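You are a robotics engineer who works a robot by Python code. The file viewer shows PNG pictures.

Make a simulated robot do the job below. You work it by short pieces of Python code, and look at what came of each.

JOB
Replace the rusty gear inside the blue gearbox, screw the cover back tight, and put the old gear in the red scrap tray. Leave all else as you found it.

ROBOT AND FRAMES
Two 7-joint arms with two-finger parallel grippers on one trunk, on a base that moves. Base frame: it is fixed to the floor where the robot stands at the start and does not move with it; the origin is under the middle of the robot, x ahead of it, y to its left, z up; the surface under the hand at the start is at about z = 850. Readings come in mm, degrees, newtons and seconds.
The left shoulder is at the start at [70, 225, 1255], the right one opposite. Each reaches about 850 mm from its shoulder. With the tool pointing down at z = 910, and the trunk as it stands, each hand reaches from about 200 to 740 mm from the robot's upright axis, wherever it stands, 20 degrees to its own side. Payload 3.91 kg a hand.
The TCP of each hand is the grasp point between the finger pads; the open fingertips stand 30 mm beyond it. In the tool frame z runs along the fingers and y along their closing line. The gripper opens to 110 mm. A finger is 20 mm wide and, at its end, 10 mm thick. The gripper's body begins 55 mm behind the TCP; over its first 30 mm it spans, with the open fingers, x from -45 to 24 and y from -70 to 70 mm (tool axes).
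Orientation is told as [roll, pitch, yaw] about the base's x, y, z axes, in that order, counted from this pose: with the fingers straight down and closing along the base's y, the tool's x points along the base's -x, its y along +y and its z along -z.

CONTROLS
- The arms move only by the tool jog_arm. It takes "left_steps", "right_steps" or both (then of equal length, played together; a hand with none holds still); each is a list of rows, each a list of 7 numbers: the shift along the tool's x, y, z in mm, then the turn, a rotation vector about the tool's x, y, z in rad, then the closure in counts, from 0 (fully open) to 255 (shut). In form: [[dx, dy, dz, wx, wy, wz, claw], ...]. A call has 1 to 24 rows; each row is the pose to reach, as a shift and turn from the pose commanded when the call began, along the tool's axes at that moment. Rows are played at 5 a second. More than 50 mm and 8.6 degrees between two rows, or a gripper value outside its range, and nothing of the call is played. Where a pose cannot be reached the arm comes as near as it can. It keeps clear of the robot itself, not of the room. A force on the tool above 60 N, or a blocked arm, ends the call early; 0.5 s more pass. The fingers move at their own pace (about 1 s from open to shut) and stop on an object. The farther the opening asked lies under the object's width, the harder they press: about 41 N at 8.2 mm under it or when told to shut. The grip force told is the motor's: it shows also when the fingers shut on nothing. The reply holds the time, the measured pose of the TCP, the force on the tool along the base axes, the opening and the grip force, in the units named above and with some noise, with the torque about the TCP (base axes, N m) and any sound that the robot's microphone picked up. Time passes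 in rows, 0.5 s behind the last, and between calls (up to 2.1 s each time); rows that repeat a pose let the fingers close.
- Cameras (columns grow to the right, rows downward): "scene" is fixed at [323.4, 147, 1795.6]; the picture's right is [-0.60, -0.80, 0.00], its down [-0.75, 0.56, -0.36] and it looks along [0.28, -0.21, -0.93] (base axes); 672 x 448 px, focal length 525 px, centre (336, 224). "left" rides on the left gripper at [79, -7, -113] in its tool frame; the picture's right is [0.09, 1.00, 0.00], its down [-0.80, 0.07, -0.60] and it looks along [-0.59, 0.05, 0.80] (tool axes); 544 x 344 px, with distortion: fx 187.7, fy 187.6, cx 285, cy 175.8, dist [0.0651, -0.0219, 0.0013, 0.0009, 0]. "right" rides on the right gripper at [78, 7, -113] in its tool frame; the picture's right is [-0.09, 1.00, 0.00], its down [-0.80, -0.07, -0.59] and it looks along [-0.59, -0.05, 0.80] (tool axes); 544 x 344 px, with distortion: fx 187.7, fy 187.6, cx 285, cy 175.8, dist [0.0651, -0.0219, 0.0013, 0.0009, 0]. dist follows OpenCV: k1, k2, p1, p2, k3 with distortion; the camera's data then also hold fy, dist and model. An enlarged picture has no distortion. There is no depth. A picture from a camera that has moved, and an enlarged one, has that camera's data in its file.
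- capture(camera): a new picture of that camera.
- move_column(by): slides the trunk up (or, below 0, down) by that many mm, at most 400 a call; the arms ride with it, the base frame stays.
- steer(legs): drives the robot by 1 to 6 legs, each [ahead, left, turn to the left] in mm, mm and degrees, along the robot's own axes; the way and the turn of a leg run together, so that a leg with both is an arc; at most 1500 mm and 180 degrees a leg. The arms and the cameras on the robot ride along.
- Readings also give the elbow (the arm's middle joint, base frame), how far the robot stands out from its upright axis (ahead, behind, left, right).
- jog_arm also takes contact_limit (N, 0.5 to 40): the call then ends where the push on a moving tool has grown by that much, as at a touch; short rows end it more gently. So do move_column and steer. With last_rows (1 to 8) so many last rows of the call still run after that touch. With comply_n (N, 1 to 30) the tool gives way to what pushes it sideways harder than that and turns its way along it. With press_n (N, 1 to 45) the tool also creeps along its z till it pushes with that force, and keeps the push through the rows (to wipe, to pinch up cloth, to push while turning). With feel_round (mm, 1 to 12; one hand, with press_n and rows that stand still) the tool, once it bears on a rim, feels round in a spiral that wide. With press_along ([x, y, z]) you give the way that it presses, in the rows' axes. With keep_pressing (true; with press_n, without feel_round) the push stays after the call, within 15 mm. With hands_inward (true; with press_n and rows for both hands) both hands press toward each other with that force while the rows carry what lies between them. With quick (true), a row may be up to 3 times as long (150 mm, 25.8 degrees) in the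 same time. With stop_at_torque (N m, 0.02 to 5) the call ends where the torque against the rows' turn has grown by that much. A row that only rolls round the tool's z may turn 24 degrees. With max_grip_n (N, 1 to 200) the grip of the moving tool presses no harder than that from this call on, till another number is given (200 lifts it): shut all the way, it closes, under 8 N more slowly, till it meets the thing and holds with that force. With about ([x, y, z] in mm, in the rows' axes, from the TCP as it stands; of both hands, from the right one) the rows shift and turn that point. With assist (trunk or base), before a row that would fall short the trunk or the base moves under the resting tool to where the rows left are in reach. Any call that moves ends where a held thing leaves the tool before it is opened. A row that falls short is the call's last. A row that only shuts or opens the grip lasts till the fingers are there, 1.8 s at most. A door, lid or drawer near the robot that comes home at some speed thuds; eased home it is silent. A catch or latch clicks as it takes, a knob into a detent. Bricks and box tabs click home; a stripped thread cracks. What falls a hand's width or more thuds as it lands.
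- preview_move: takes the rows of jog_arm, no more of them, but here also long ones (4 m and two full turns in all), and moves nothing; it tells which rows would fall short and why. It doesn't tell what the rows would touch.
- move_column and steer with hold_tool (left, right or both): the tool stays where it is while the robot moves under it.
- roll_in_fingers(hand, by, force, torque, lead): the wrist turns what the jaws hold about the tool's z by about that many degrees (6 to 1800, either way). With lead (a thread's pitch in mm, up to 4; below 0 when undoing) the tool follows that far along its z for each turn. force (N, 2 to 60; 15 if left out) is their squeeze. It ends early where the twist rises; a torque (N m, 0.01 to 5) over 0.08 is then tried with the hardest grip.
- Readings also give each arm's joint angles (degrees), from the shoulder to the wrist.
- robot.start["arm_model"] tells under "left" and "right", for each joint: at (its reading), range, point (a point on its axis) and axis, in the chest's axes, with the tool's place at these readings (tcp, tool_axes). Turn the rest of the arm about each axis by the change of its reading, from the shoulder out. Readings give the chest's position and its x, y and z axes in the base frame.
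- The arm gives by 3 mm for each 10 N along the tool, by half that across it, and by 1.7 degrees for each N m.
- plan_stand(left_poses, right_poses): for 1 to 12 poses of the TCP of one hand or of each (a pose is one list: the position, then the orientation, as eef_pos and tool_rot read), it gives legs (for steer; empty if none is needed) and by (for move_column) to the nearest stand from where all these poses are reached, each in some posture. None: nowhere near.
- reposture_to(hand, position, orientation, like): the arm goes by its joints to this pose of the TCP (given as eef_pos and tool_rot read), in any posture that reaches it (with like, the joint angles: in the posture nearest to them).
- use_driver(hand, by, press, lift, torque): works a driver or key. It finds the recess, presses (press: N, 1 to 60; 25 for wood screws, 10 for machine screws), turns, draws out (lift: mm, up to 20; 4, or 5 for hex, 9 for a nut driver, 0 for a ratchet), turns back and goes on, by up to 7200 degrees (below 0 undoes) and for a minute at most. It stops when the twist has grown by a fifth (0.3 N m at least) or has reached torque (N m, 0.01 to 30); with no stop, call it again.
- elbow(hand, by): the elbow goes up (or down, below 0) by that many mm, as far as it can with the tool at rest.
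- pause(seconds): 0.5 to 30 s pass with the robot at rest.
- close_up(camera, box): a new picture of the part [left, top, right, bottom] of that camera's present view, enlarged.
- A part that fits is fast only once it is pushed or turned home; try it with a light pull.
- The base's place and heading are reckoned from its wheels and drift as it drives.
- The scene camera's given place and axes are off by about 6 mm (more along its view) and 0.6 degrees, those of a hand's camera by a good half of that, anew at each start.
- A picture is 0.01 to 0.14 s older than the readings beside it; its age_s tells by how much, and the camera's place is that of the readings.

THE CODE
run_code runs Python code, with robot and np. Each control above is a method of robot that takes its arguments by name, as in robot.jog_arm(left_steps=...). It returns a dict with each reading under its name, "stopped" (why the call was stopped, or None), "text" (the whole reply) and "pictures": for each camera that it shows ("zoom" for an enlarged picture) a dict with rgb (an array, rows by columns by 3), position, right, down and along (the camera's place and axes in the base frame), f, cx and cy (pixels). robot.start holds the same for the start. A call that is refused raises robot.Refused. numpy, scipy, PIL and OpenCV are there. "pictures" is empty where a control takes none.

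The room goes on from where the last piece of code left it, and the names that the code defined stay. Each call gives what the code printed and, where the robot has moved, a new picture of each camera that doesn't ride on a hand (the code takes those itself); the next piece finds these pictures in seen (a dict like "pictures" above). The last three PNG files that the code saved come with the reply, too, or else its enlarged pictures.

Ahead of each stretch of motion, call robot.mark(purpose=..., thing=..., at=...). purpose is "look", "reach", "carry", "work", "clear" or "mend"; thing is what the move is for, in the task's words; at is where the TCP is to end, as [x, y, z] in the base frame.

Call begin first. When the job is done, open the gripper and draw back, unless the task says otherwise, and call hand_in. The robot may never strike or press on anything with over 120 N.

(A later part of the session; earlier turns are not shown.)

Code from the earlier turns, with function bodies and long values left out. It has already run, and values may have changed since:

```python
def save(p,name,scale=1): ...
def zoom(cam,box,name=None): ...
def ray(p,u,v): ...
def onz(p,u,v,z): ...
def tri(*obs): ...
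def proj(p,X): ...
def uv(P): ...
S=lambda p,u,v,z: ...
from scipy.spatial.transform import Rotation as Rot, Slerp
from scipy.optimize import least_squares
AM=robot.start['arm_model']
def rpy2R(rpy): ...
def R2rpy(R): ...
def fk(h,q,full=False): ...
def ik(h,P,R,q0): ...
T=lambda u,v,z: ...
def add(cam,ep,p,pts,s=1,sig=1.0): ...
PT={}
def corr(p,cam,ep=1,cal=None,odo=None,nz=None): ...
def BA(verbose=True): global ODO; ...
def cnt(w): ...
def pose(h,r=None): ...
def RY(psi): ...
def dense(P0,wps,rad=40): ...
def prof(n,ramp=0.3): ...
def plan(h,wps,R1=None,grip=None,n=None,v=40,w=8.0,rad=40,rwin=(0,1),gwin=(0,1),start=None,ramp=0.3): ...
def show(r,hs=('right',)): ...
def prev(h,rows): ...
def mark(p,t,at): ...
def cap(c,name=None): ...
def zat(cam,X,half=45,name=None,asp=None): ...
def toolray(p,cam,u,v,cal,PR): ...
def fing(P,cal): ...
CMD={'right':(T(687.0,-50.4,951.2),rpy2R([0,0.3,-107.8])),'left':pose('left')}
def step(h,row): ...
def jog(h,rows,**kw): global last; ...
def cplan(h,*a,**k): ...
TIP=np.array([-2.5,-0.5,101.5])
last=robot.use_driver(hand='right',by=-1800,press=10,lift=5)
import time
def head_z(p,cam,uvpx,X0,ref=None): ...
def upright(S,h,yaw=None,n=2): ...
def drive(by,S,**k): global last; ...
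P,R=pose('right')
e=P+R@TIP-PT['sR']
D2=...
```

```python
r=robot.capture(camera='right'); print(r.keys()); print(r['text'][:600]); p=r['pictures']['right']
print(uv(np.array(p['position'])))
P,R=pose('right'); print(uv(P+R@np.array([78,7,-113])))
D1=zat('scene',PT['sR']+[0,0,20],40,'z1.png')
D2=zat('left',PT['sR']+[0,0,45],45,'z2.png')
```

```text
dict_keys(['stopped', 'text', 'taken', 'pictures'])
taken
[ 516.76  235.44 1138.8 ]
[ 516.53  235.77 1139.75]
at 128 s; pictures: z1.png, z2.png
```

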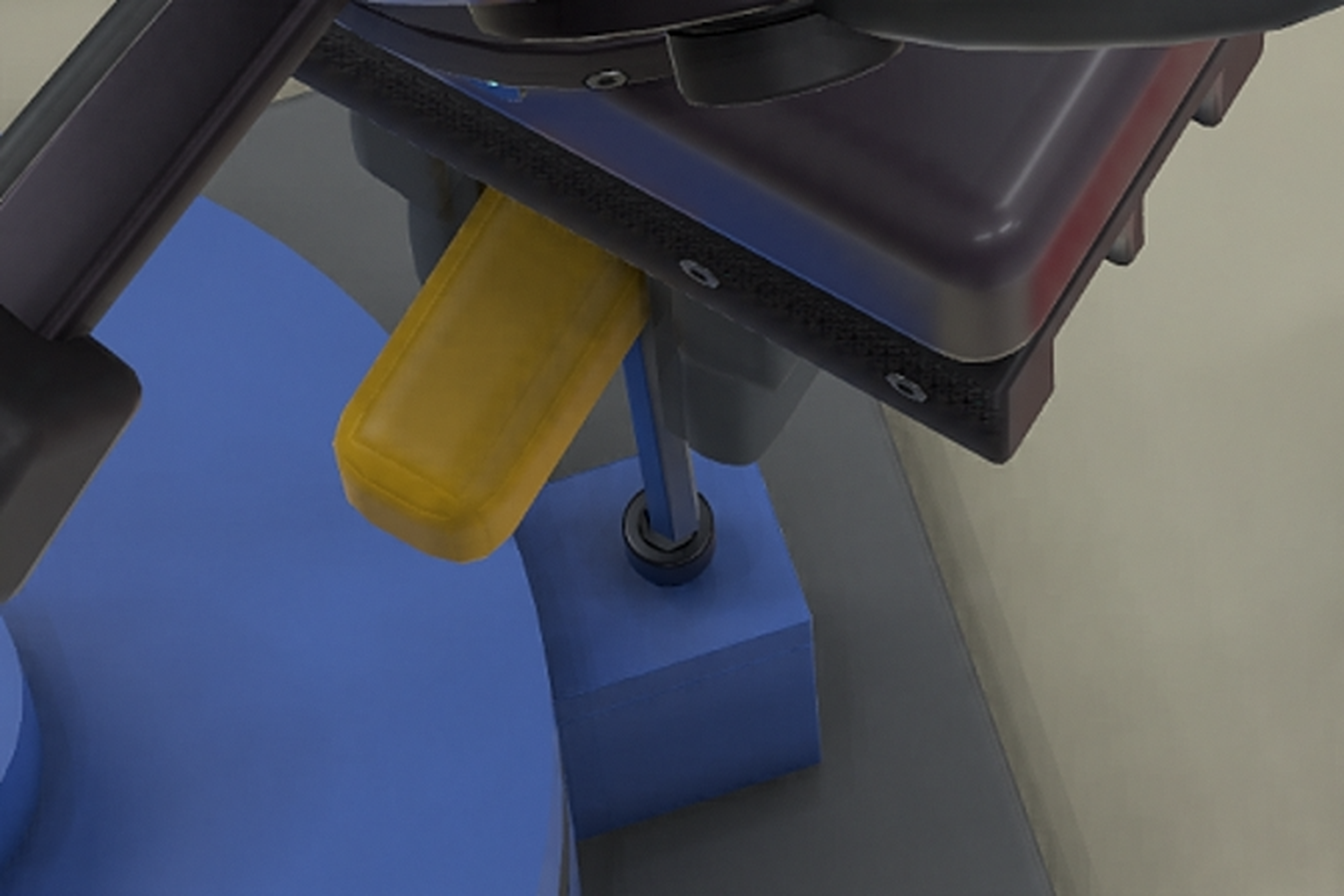

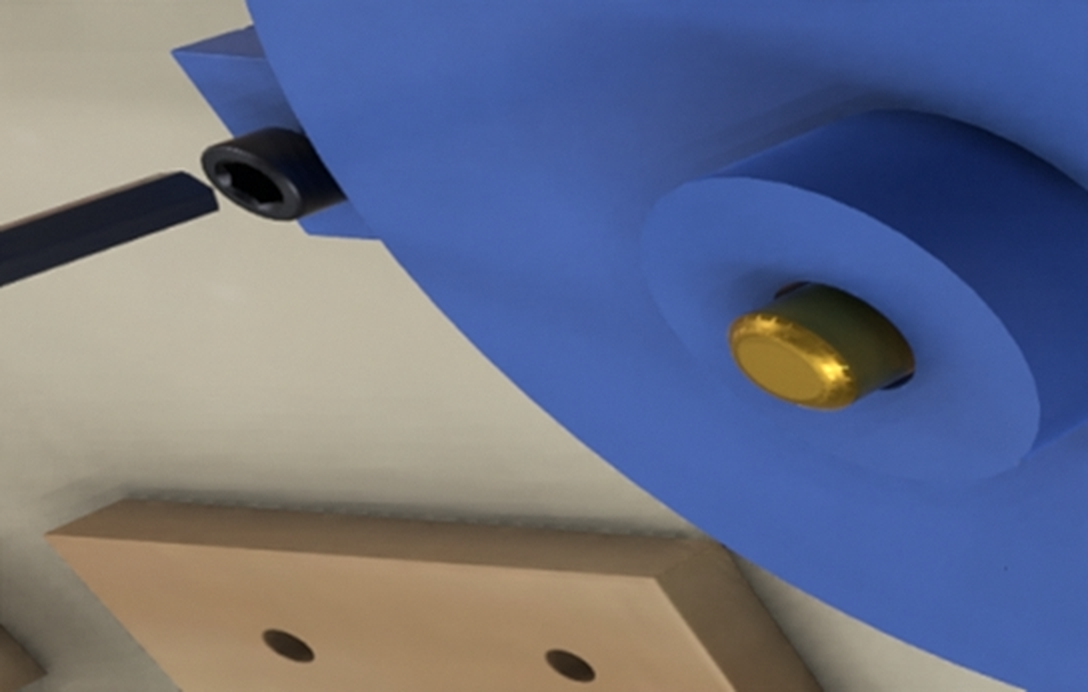

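```python
drive(-1080,PT['sR'])
D1=zat('scene',PT['sR']+[0,0,20],40,'z1.png')
D2=zat('left',PT['sR']+[0,0,45],45,'z2.png')
```

```text
t 175.6 stopped: None
right uvz [ 565.67  171.11 1026.  ] rot [-0.1, 1.1, -63.6] F [0.1, 0.2, 0.5] T [0.02, 0.02, -0.01] w 16.8 g 41.4 q [137.0, 6.3, -146.8, 103.3, -31.9, 36.5, -132.6]
  > turned: -351.0
tip-screw [-0.92  0.36  8.61] wall 44.3291072845459
at 176 s; pictures: scene, z1.png, z2.png
```

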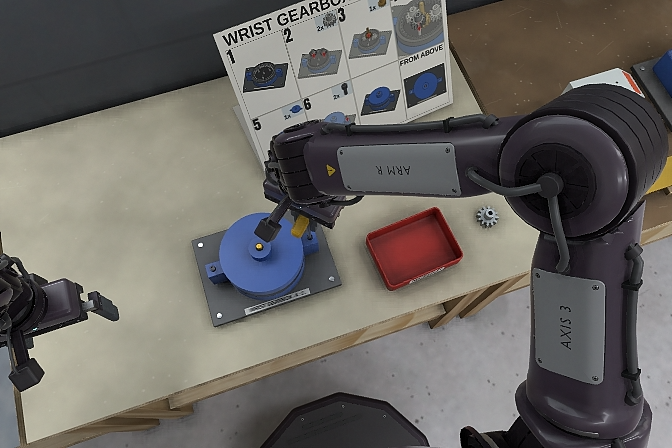

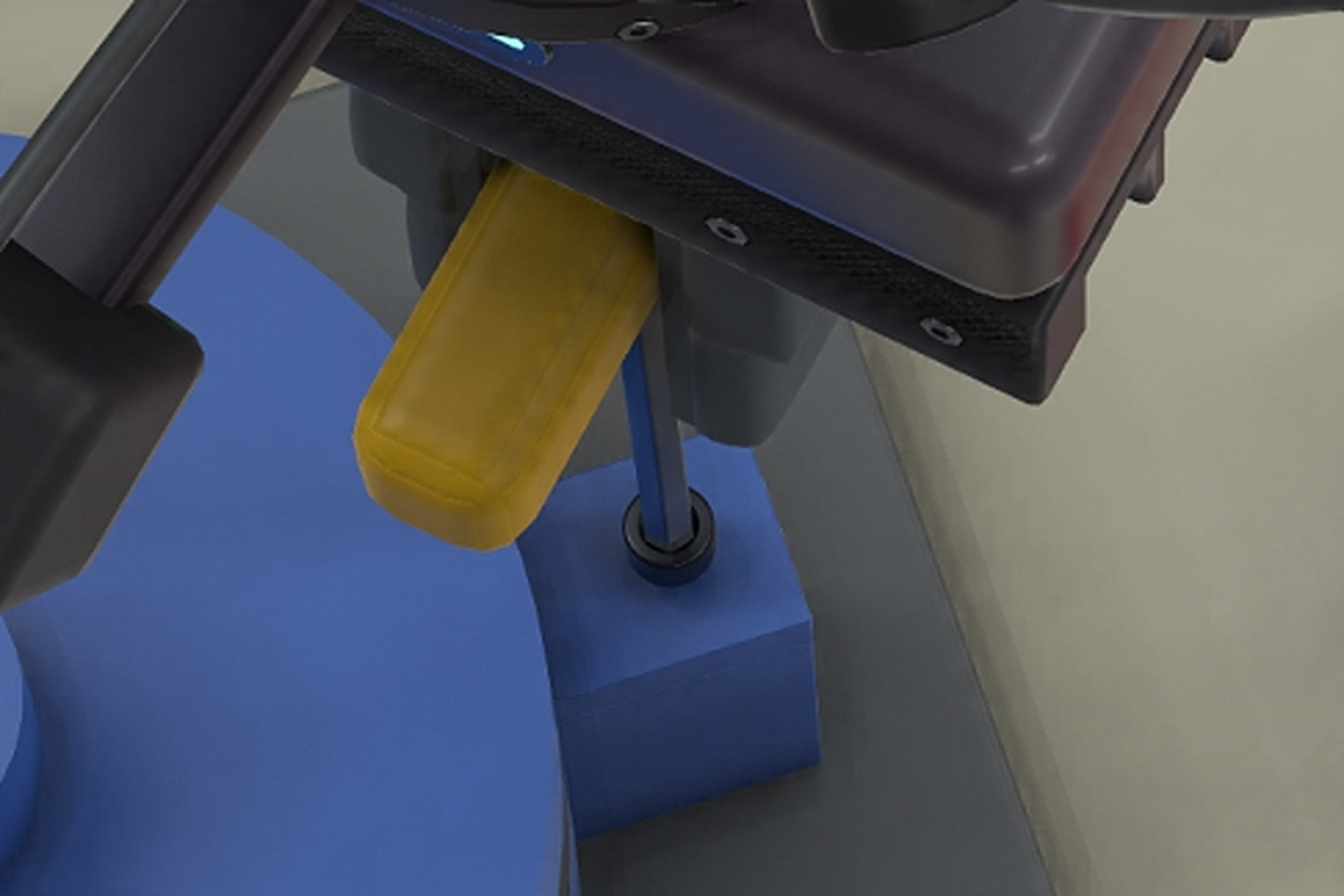

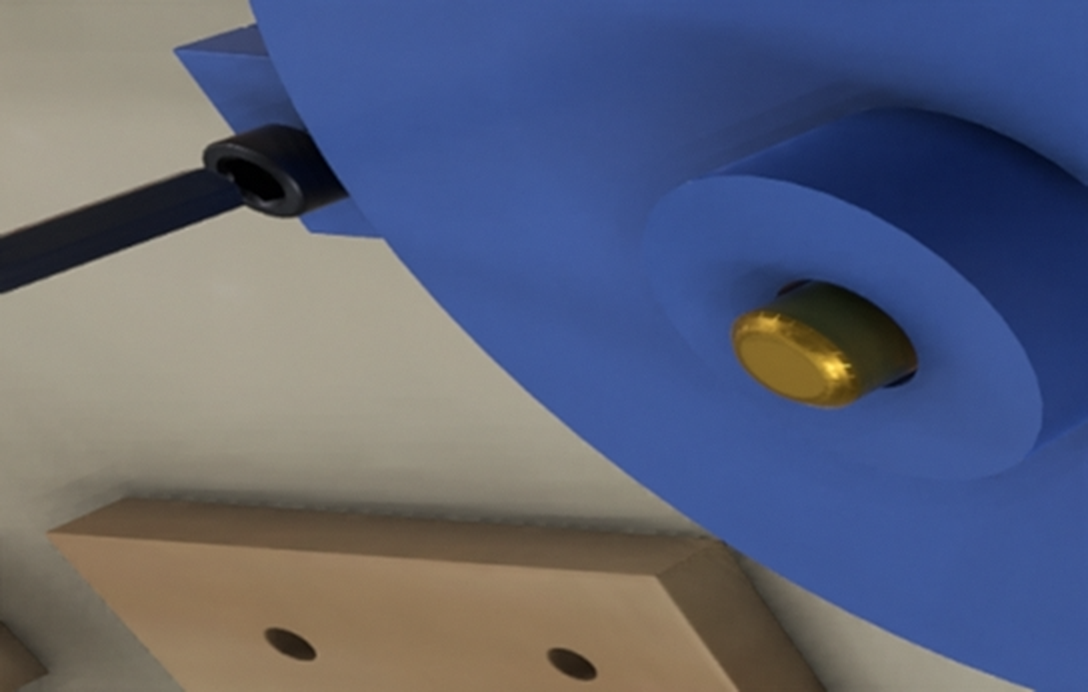

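```python
print(head_z(D2,'left',(252,179),PT['sR'],((174,49),'lugRn')))
R1=RY(-180); P0=CMD['right'][0]
tgt=PT['sL']+[0,0,6.5]-R1@TIP
rows=cplan('right',[P0+[0,0,48],tgt+[0,0,50],tgt],R1,rad=30,rwin=(0.04,0.96),ramp=0.2,w=8.3)
prev('right',rows)
mark('carry','T-handle hex key to the left cover screw',tgt)
jog('right',rows)
P,R=pose('right'); print('tip-screw',uv(P+R@TIP-PT['sL']))
D1=zat('scene',PT['sL']+[0,0,20],40,'z1.png')
D2=zat('left',PT['sL']+[0,0,10],40,'z2.png')
D3=zat('right',PT['sR'],40,'z3.png')
```

```text
(np.float64(4.199999999999974), np.float64(0.8888686998869101))
21 rows: every row is in reach
t 180.1 stopped: None
right uvz [ 570.11  343.74 1023.9 ] rot [0.0, 0.1, 162.2] F [0.3, 0.1, 0.0] T [0.02, 0.04, -0.05] w 16.8 g 40.9 q [111.5, -8.1, -112.8, 72.6, -71.3, 27.6, -9.2]
  > right joints allow a turn about the tool's z of: [180.0, -130.0]
  cmd [ 569.27  344.74 1023.91] [  0.    0.  162.2] err [ 0.84 -1.   -0.01]
tip-screw [ 1.02 -1.    6.49]
at 180 s; pictures: scene, z1.png, z2.png, z3.png
```

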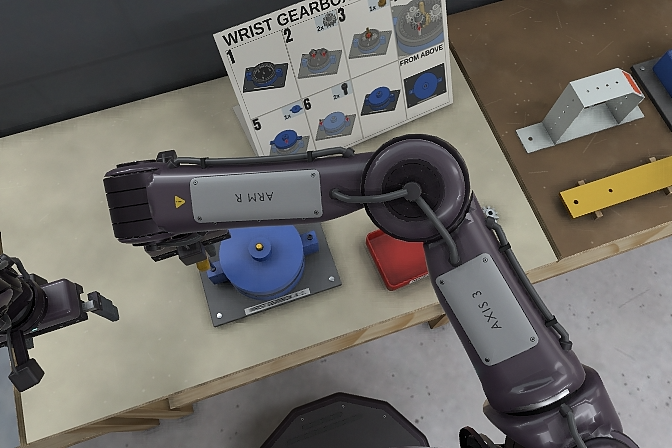

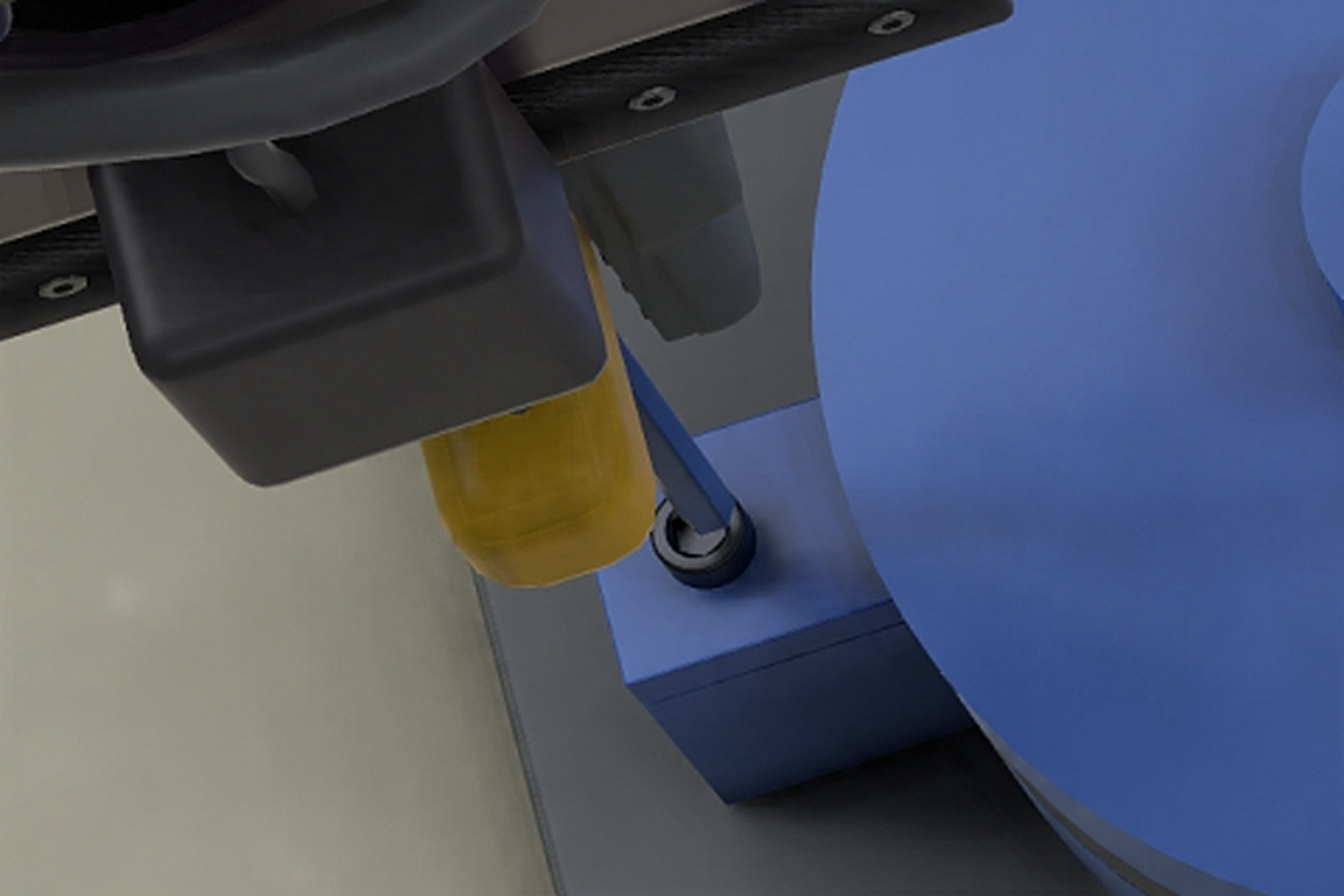

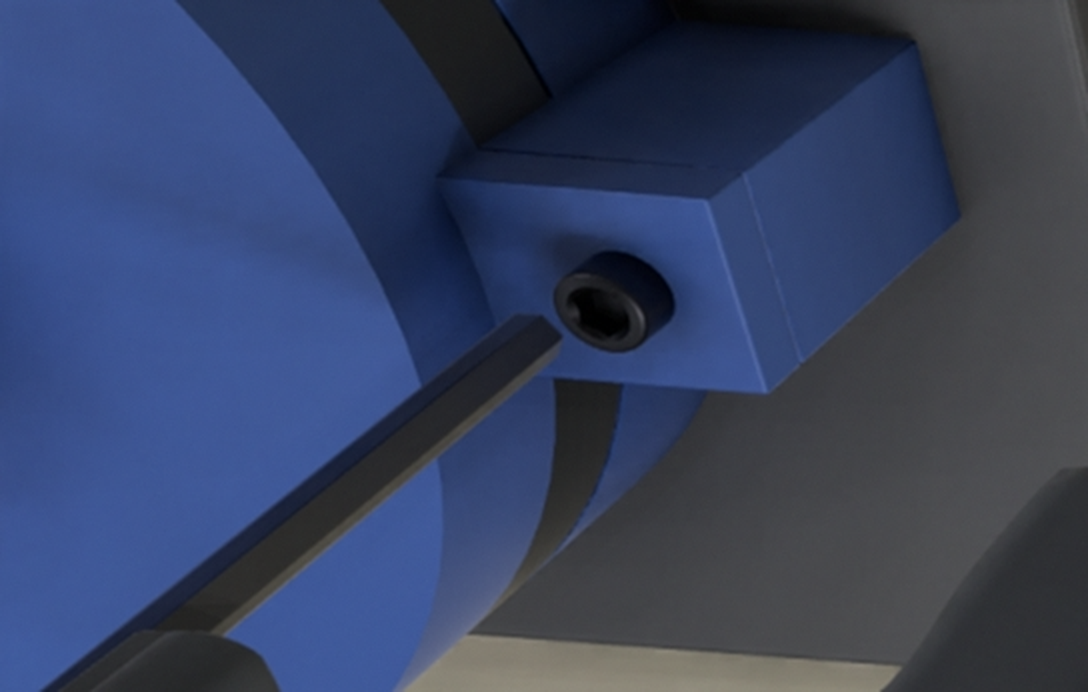

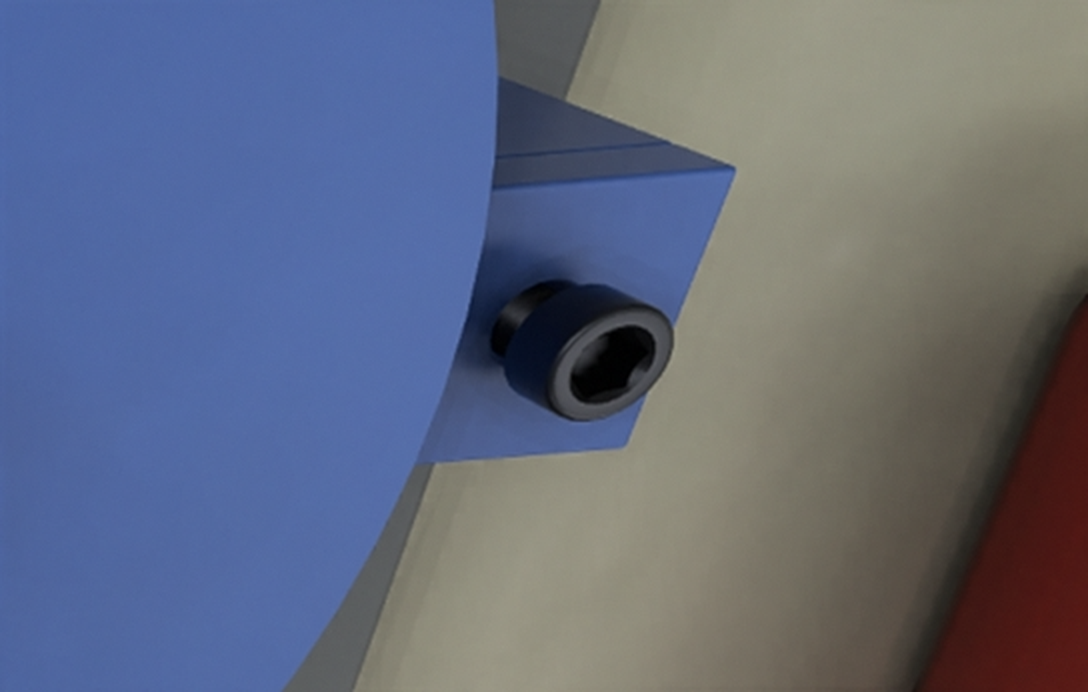

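```python
h2=lambda u,v:((u+.5)/2-.5,(v+.5)/2-.5)
qs,ql=corr(D1,'scene'),corr(D2,'left')
a=tri((qs,*h2(697,533)),(ql,*h2(601,310))); b=tri((qs,*h2(707,506)),(ql,*h2(538,335)))
print(a,b,uv(b[0]-a[0]),uv(a[0]),uv(PT['sL']))
p=cap('right'); print(uv(np.array(p['position'])), uv(pose('right')[0]+pose('right')[1]@np.array([78,7,-113])))
print(head_z(D3,'right',(612,363),PT['sR'],((735,168),'lugRf')), head_z(D3,'right',(669,143),PT['lugRf']-[0,0,20],((735,168),'lugRf')))
```

```text
(array([644.08, 158.31, 917.63]), [0.87, 0.87]) (array([643.15, 155.87, 924.74]), [0.78, 0.78]) [-0.14 -2.61  7.12] [564.86 347.62 917.63] [566.77 345.24 915.91]
[ 646.78  335.9  1136.6 ] [ 647.92  336.74 1137.04]
(np.float64(4.399999999999974), np.float64(1.3242073761081614)) (np.float64(11.649999999999949), np.float64(0.1742564929960214))
at 180 s; pictures: none, as the robot has not moved
```

```python
TIP=np.array([-2.5,0.3,101.5])
tgt=CMD['right'][0]+T(0,1.9,-1.5)
mark('work','left cover screw (undo)',tgt)
jog('right',cplan('right',[tgt],n=2))
P,R=pose('right'); e=P+R@TIP-PT['sL']; print(uv(e))
if np.linalg.norm(e[:2])<2.0:
    drive(-1620,PT['sL'])
D1=zat('scene',PT['sL']+[0,0,20],40,'z1.png')
D2=zat('left',PT['sL']+[0,0,10],40,'z2.png')
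```

```text
t 180.8 stopped: None
right uvz [ 568.7   347.17 1022.1 ] rot [0.0, 0.1, 162.2] F [-0.6, 0.1, -0.6] T [-0.01, 0.03, 0.02] w 16.8 g 41.0 q [111.2, -8.7, -112.9, 71.9, -71.2, 27.6, -9.2]
  > right joints allow a turn about the tool's z of: [180.0, -120.0]
  cmd [ 569.27  346.64 1022.41] [  0.    0.  162.2] err [-0.58  0.53 -0.31]
[-0.4   1.63  4.69]
t 225.7 stopped: the arm was blocked; the commanded pose is now the measured one
right uvz [ 568.64  344.73 1016.6 ] rot [-0.4, 1.5, -97.3] F [-0.7, 0.3, -0.3] T [0.02, 0.08, 0.04] w 16.8 g 41.2 q [130.8, -17.9, -140.7, 82.4, -25.1, 45.1, -80.4]
  > the right upper arm leant on something, up to 43 N
  > hardest press of base, trunk or arm so far: 39 N
  > stops so far: 1
  > stopped: the arm was blocked; the commanded pose is now the measured one
  > turned: -438.0
tip-screw [ 1.44 -0.42 -0.84] wall 58.401490926742554
at 226 s; hardest press of base, trunk or arm so far: 39 N; pictures: scene, z1.png, z2.png
```

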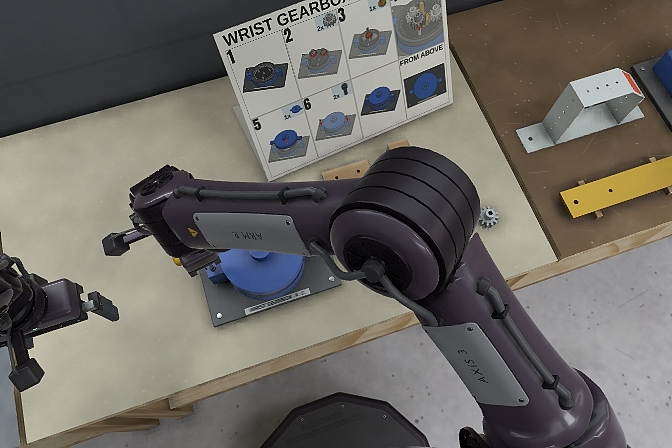

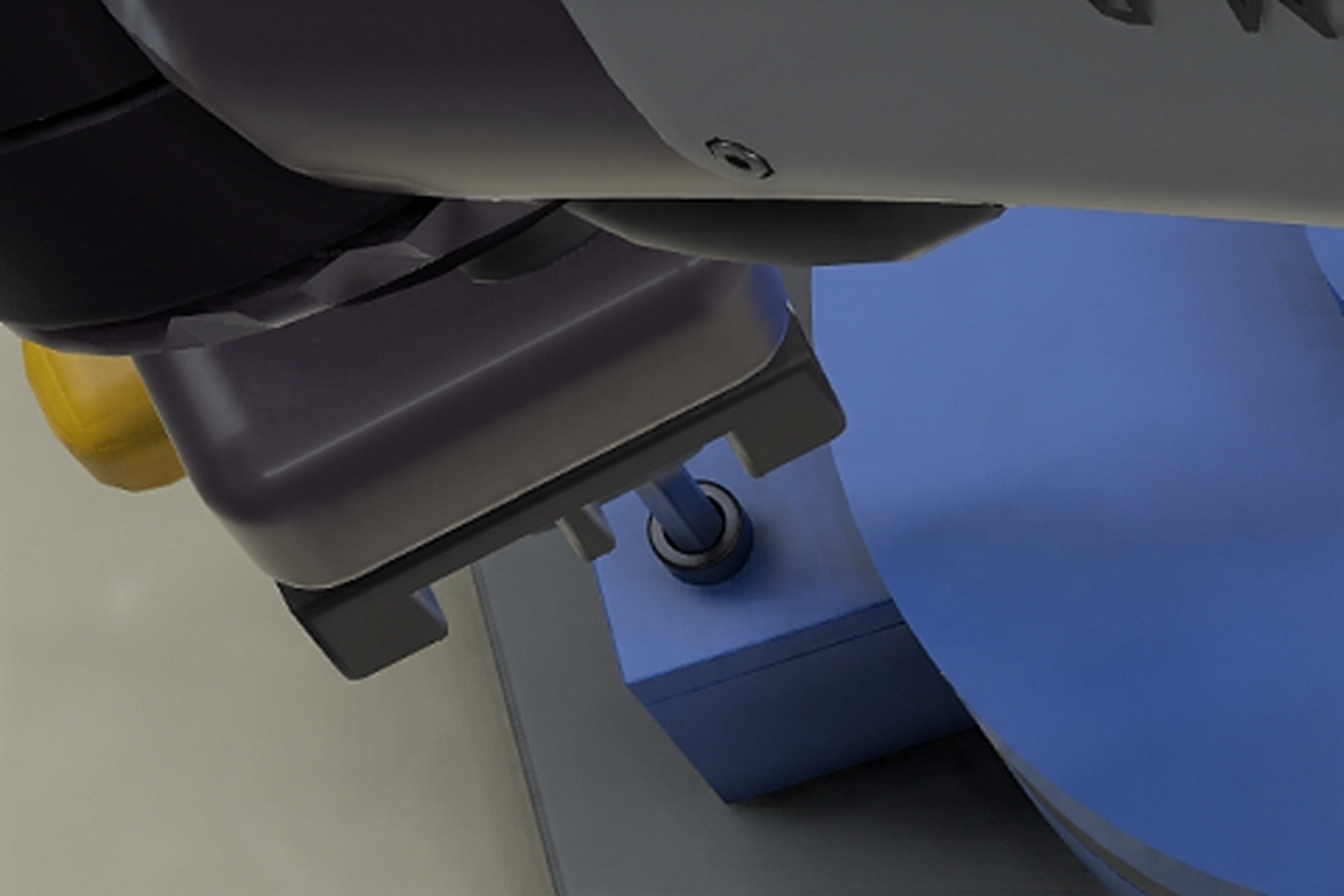

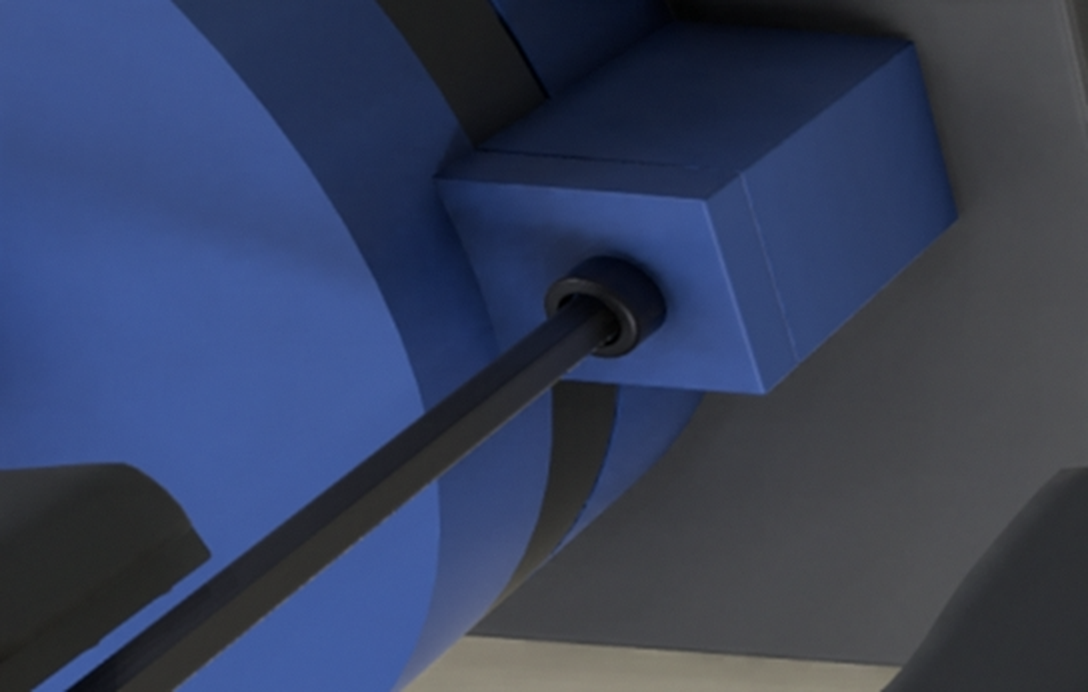

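```python
print(last['text']); print(uv(np.array(last['right_elbow'])))
def tochest(u,v,z,bu,bv,hd,dz=0):
    a=np.radians(hd); d=np.array([u-bu,v-bv]); return np.array([d[0]*np.cos(a)+d[1]*np.sin(a)-4.6,-d[0]*np.sin(a)+d[1]*np.cos(a),z-1254.-dz])
def ik3(h,P,R,q0,q3):
    rg=np.array(AM[h]['range'],float); rg[6]=[-400,400]
    f=lambda q:(lambda p,r:np.r_[p-P,300*Rot.from_matrix(r@R.T).as_rotvec(),q[2]-q3])(*fk(h,q))
    s=least_squares(f,np.clip(q0,rg[:,0]+.01,rg[:,1]-.01),bounds=(rg[:,0],rg[:,1])); return s.x,np.linalg.norm(s.fun[:6])
for bu,bv,hd in [(74,253,0),(80,380,0),(80,340,8),(80,300,15),(80,253,22)]:
    print('stand',bu,bv,hd)
    q,e=ik3('right',tochest(567,345,1018,bu,bv,hd),rpy2R([0,0,-90-hd]),np.array(last['right_joint angles']),-146); print('   worst elbow at left screw',q.round(0),round(e,1),fk('right',q,True)[2][3])
    q=np.array([113,20,-120,90,-65,20,-100.])
    for n,u,v,z,psi in [('key',686,-52,951,-90),('rest',686,78,897,-90),('rest2',686,33,897,-90),('gear',567,257,930,-90),('new',517,-169,890,-90)]:
        q,e=ik('right',tochest(u,v,z,bu,bv,hd),rpy2R([0,0,psi-hd]),q); print('  ',n,q.round(0),round(e,1))
    q=np.array(AM['left']['at'])
    for n,u,v,z,psi in [('aside',560,520,1020,0),('knob',567,257,960,0)]:
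        q,e=ik('left',tochest(u,v,z,bu,bv,hd),rpy2R([0,0,psi-hd]),q); print('   L',n,q.round(0),round(e,1),fk('left',q,True)[2][3])
```

```text
clock: 225.7
left_eef_pos: [646.7, 359.9, 1065.7]
left_tool_rot: [0.0, 0.1, -18.0]
left_force: [0.0, 0.2, 0.3]
left_wrist_torque: [0.0, 0.01, 0.01]
left_width: 109.9
left_grip_force: 0.0
left_joint angles: [-32.3, 129.7, 33.3, 118.4, -68.2, 25.5, 145.6]
left_elbow: [474.1, 588.1, 1414.2]
right_eef_pos: [646.8, 154.4, 1016.6]
right_tool_rot: [-0.4, 1.5, -97.3]
right_force: [-0.7, 0.3, -0.3]
right_wrist_torque: [0.02, 0.08, 0.04]
right_width: 16.8
right_grip_force: 41.2
right_joint angles: [130.8, -17.9, -140.7, 82.4, -25.1, 45.1, -80.4]
right_elbow: [396.0, 9.5, 1422.8]
the right upper arm leant on something, up to 43 N
trunk travel left (down, up): [-747.0, 193.0]
robot x, y, heading: [147.4, 218.0, -17.9]
stands out: [548.0, 265.0, 533.0, 292.0]
chest position: [158.6, 219.2, 1251.3]
chest axes: [[0.9512, -0.3086, -0.004], [0.3086, 0.9512, -0.002], [0.0044, 0.0006, 1.0]]
hardest press of base, trunk or arm so far: 39 N
stops so far: 1
stopped: the arm was blocked; the commanded pose is now the measured one
turned: -438.0
[ 374.14  130.1  1422.8 ]
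stand 74 253 0
   worst elbow at left screw [ 132.  -22. -146.   80.  -18.   48.  -65.] 0.0 [ 279.83 -101.67  170.56]
   key [ 103.   29. -130.   59.  -66.   26. -148.] 0.0
   rest [  94.   15. -124.   55.  -65.   21. -136.] 0.0
   rest2 [  94.   20. -124.   57.  -64.   21. -140.] 0.0
   gear [ 102.    4. -119.   81.  -64.   16. -102.] 0.0
   new [  97.   70. -118.   93.  -69.    1. -157.] 0.0
   L aside [-50. 138.  40. 104. -63.  23. 144.] 0.0 [253.32 414.7  137.49]
   L knob [-66. 147.  60. 111. -55.  11. 168.] 111.2 [307.94 372.54  98.43]
stand 80 380 0
   worst elbow at left screw [ 135.   -3. -146.   98.  -28.   38.  -81.] 0.0 [ 289.31 -200.68  199.52]
   key [ 102.   34. -138.   48.  -65.   34. -163.] 0.0
   rest [  95.   29. -126.   57.  -64.   21. -148.] 0.0
   rest2 [  95.   32. -128.   54.  -63.   24. -154.] 0.0
   gear [ 103.   26. -120.   95.  -65.   10. -112.] 0.0
   new [ 115.   69. -147.   77.  -59.   16. -172.] 1.2
   L aside [-66. 147.  64. 103. -73.  17. 158.] 4.1 [307.75 371.94  99.8 ]
   L knob [-66. 147.  63. 115. -48.  10. 172.] 200.3 [307.8  372.07  99.49]
stand 80 340 8
   worst elbow at left screw [ 135.    2. -146.  101.  -31.   36.  -77.] 0.0 [ 289.04 -226.56  201.45]
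   key [ 106.   51. -131.   63.  -69.   22. -159.] 0.0
   rest [  96.   42. -122.   69.  -65.   14. -143.] 0.0
   rest2 [  96.   46. -123.   67.  -65.   15. -148.] 0.0
   gear [ 104.   32. -120.  101.  -66.    7. -105.] 0.0
   new [ 125.   87. -147.   86.  -69.    3. -172.] 8.0
   L aside [-66. 147.  65. 102. -70.  17. 150.] 30.1 [307.72 371.86 100.  ]
   L knob [-66. 147.  64. 118. -47.   9. 169.] 216.2 [307.73 371.88  99.93]
stand 80 300 15
   worst elbow at left screw [ 135.    6. -146.  103.  -33.   34.  -73.] 0.0 [ 288.97 -245.49  200.6 ]
   key [ 109.   63. -127.   73.  -73.   14. -155.] 0.0
   rest [  96.   51. -120.   78.  -67.    9. -138.] 0.0
   rest2 [  97.   56. -120.   76.  -67.    9. -144.] 0.0
   gear [ 104.   36. -120.  104.  -66.    6.  -99.] 0.0
   new [ -19.  120.  -36.  101.  -30.   18. -148.] 0.0
   L aside [-66. 147.  65. 101. -68.  17. 143.] 53.0 [307.7  371.83 100.08]
   L knob [-66. 147.  65. 119. -47.   9. 163.] 227.2 [307.7  371.81 100.13]
stand 80 253 22
   worst elbow at left screw [ 134.    8. -146.  103.  -36.   34.  -69.] 0.0 [ 290.25 -258.87  197.41]
   key [ 110.   74. -124.   82.  -77.    7. -150.] 0.0
   rest [  96.   58. -118.   84.  -68.    5. -132.] 0.0
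   rest2 [  96.   64. -117.   84.  -69.    5. -138.] 0.0
   gear [ 104.   39. -120.  106.  -67.    5.  -93.] 0.0
   new [   0.  119.  -54.  109.  -32.   13. -147.] 0.0
   L aside [-66. 147.  65. 100. -66.  16. 135.] 76.3 [307.71 371.84 100.04]
   L knob [-66. 147.  65. 120. -46.   9. 157.] 234.5 [307.68 371.76 100.24]
at 226 s; hardest press of base, trunk or arm so far: 39 N; pictures: none, as the robot has not moved
```

```python
CMD['right']=pose('right')
R1=rpy2R([0,0,-97.3]); tgt=CMD['right'][0]+[0,0,14]
mark('mend','T-handle hex key (out of the socket, elbow down)',tgt)
jog('right',cplan('right',[tgt],n=3))
last=robot.elbow(hand='right',by=-70); show(last); print(uv(np.array(last['right_elbow'])))
```

```text
t 226.7 stopped: None
right uvz [ 567.65  346.83 1029.7 ] rot [0.1, 1.4, -97.3] F [0.2, 0.0, -0.4] T [0.0, -0.02, -0.01] w 16.8 g 40.8 q [130.6, -15.8, -137.1, 82.2, -31.4, 45.0, -84.3]
  > right joints allow a turn about the tool's z of: [290.0, 0.0]
  > the right upper arm leant on something, up to 38 N
  > hardest press of base, trunk or arm so far: 39 N
  > stops so far: 1
  cmd [ 568.64  344.73 1030.6 ] [ -0.4   1.5 -97.3] err [-0.99  2.1  -0.9 ]
t 228.1 stopped: None
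right uvz [ 567.58  346.39 1030.  ] rot [0.1, 1.5, -97.2] F [1.3, 0.4, 0.0] T [0.0, 0.01, -0.02] w 16.8 g 40.8 q [113.0, -7.4, -113.7, 74.1, -68.6, 29.3, -108.1]
  > hardest press of base, trunk or arm so far: 39 N
  > stops so far: 1
[ 427.03   85.75 1361.5 ]
at 228 s; hardest press of base, trunk or arm so far: 39 N; pictures: scene
```

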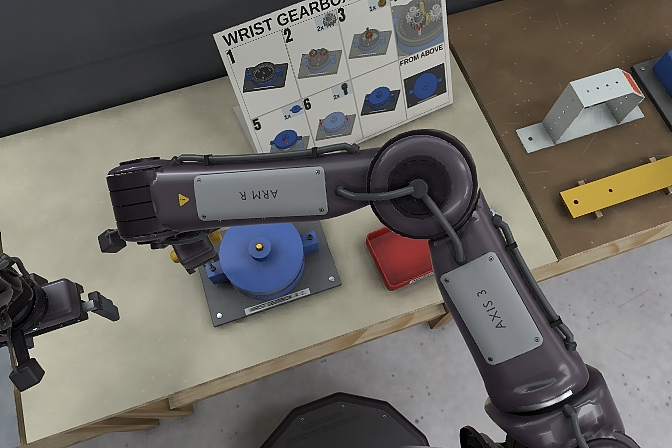

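```python
mark('mend','stand (upper arm clear of the body at the left screw)',pose('right')[0])
last=robot.steer(legs=[[13,58,15]],hold_tool='right'); show(last,('right','left')); print(last['robot x, y, heading'],uv(np.array(last['right_elbow'])))
CMD['right']=pose('right'); CMD['left']=pose('left')
pr=cap('right','r.png'); pl=cap('left','l.png')
D1=zat('scene',PT['sL']+[0,0,20],40,'z1.png')
```

```text
t 231.2 stopped: None
right uvz [ 567.35  348.73 1028.4 ] rot [0.0, 1.4, -97.1] F [0.3, -0.2, -0.5] T [0.04, 0.03, -0.01] w 16.8 g 41.1 q [116.1, 26.0, -115.4, 102.2, -70.5, 20.0, -100.9]
left uvz [ 420.49  702.78 1064.6 ] rot [-0.1, 0.1, -2.8] F [0.6, 0.0, -1.2] T [-0.01, 0.02, -0.01] w 109.9 g 0.1 q [-32.4, 129.4, 33.1, 118.4, -68.0, 25.2, 145.4]
  > hardest press of base, trunk or arm so far: 39 N
  > stops so far: 1
[174.0, 272.4, -2.5] [ 485.63   71.69 1369.8 ]
at 231 s; hardest press of base, trunk or arm so far: 39 N; pictures: scene, r.png, l.png, z1.png
```

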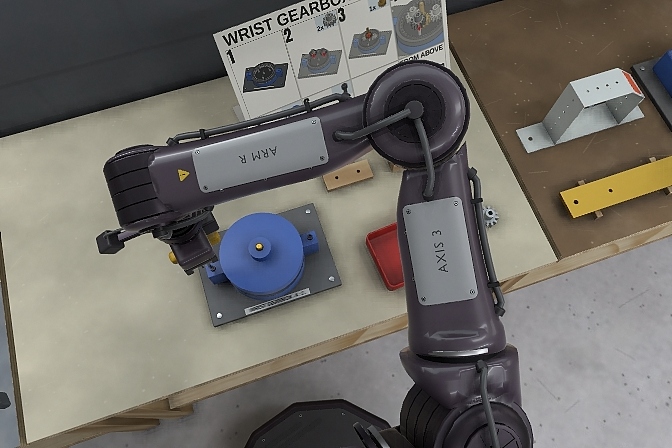

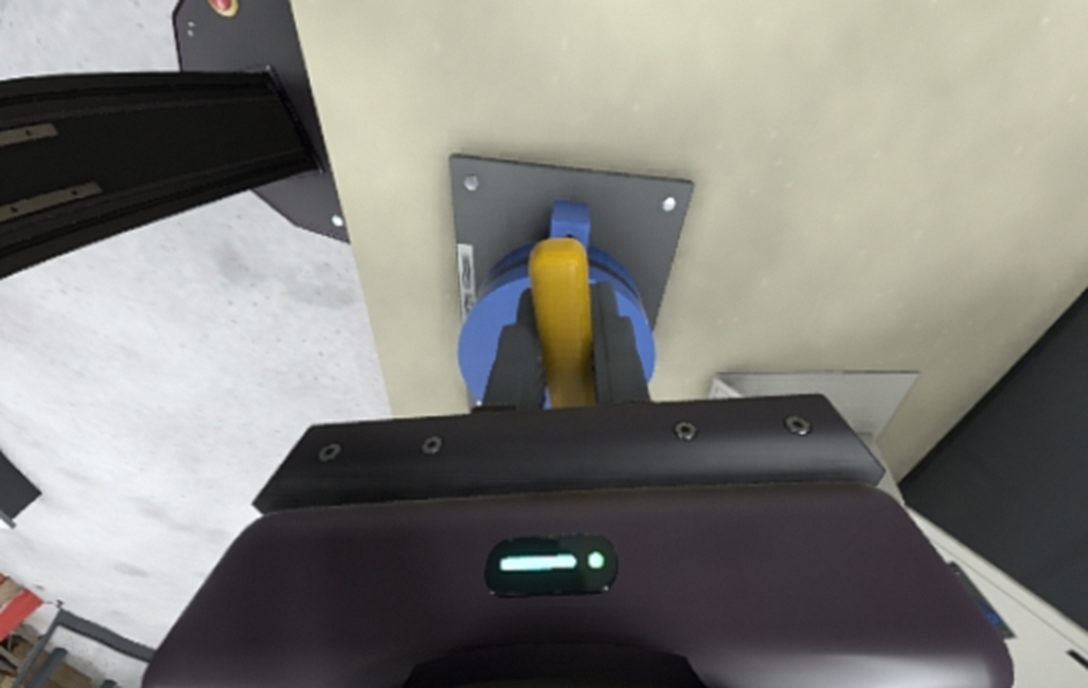

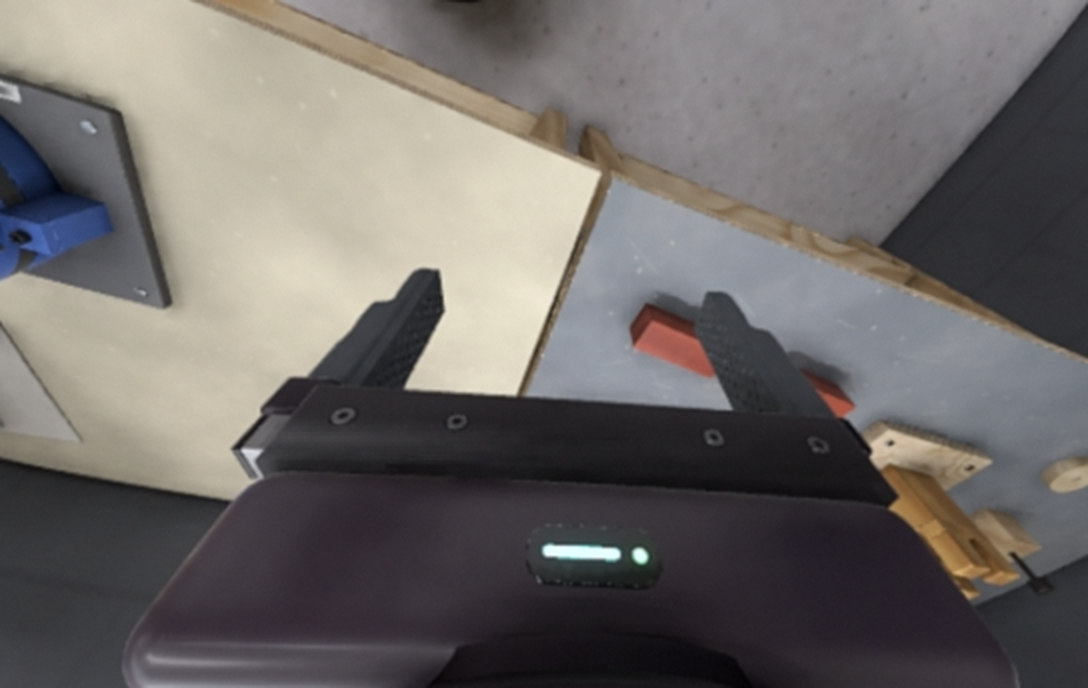

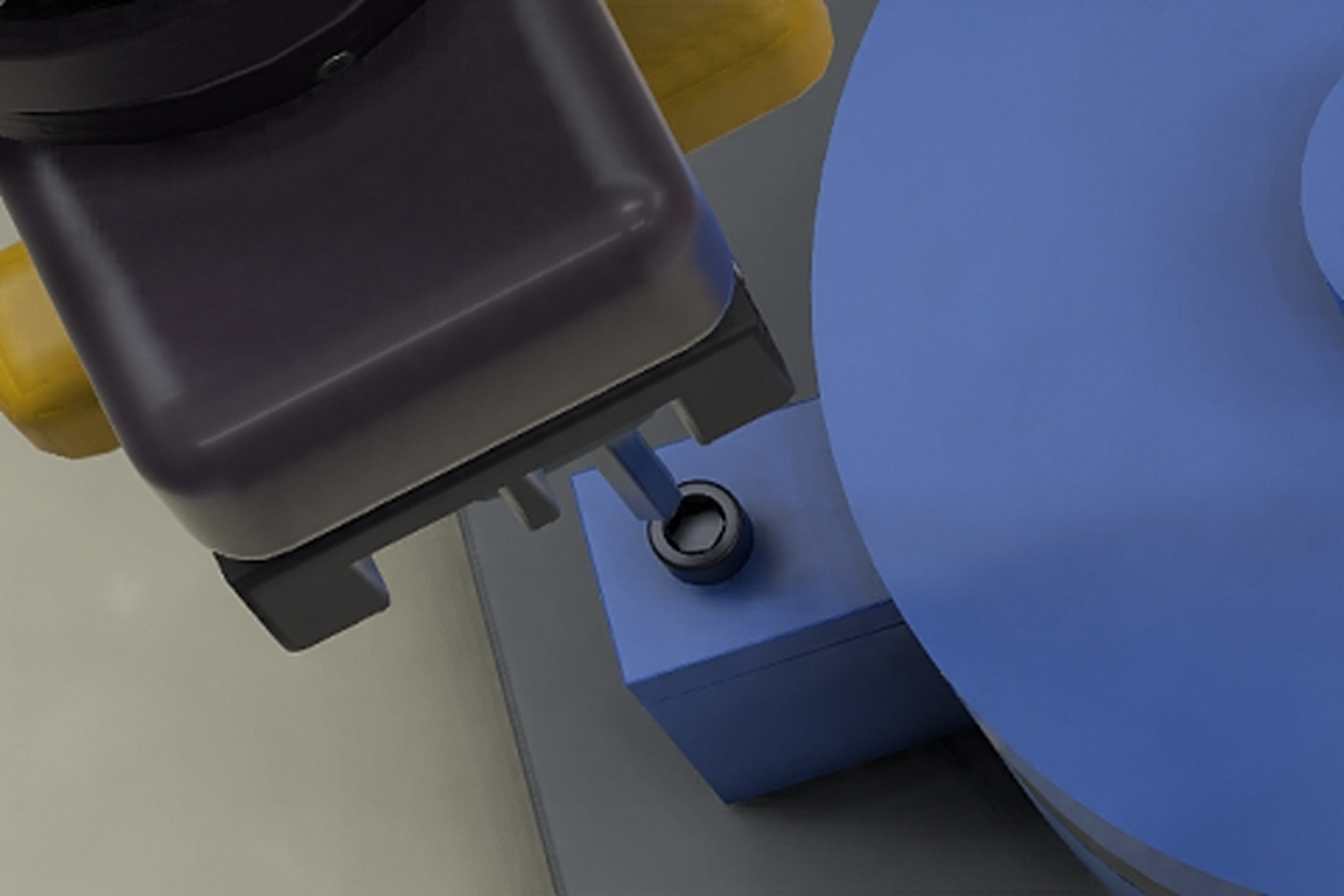

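```python
E1=zoom('right',[215,60,355,148]); save(E1,'z1.png',2)
E2=zoom('left',[0,50,100,160]); save(E2,'z2.png',2)
E3=zoom('left',[0,95,70,140]); save(E3,'z3.png',2)
for n in ('NL','FL','lugLn','lugLf','sL','labLn'): print(n,(proj(corr(E1,'right'),PT[n])+.5)*2-.5,(proj(corr(E2,'left'),PT[n])+.5)*2-.5,(proj(corr(E3,'left'),PT[n])+.5)*2-.5)
```

```text
NL [160.   248.73] [517.15 108.06] [ 662.02 -429.6 ]
FL [926.33 333.85] [681.36 611.89] [1057.48  783.71]
lugLn [469.37 392.36] [367.03 402.08] [300.51 278.46]
lugLf [616.77 410.36] [406.24 493.77] [394.94 499.24]
sL [536.36 486.07] [298.67 440.72] [135.88 371.5 ]
labLn [101.6  481.92] [258.59 -39.94] [  39.37 -786.02]
at 231 s; hardest press of base, trunk or arm so far: 39 N; pictures: z1.png, z2.png, z3.png
```

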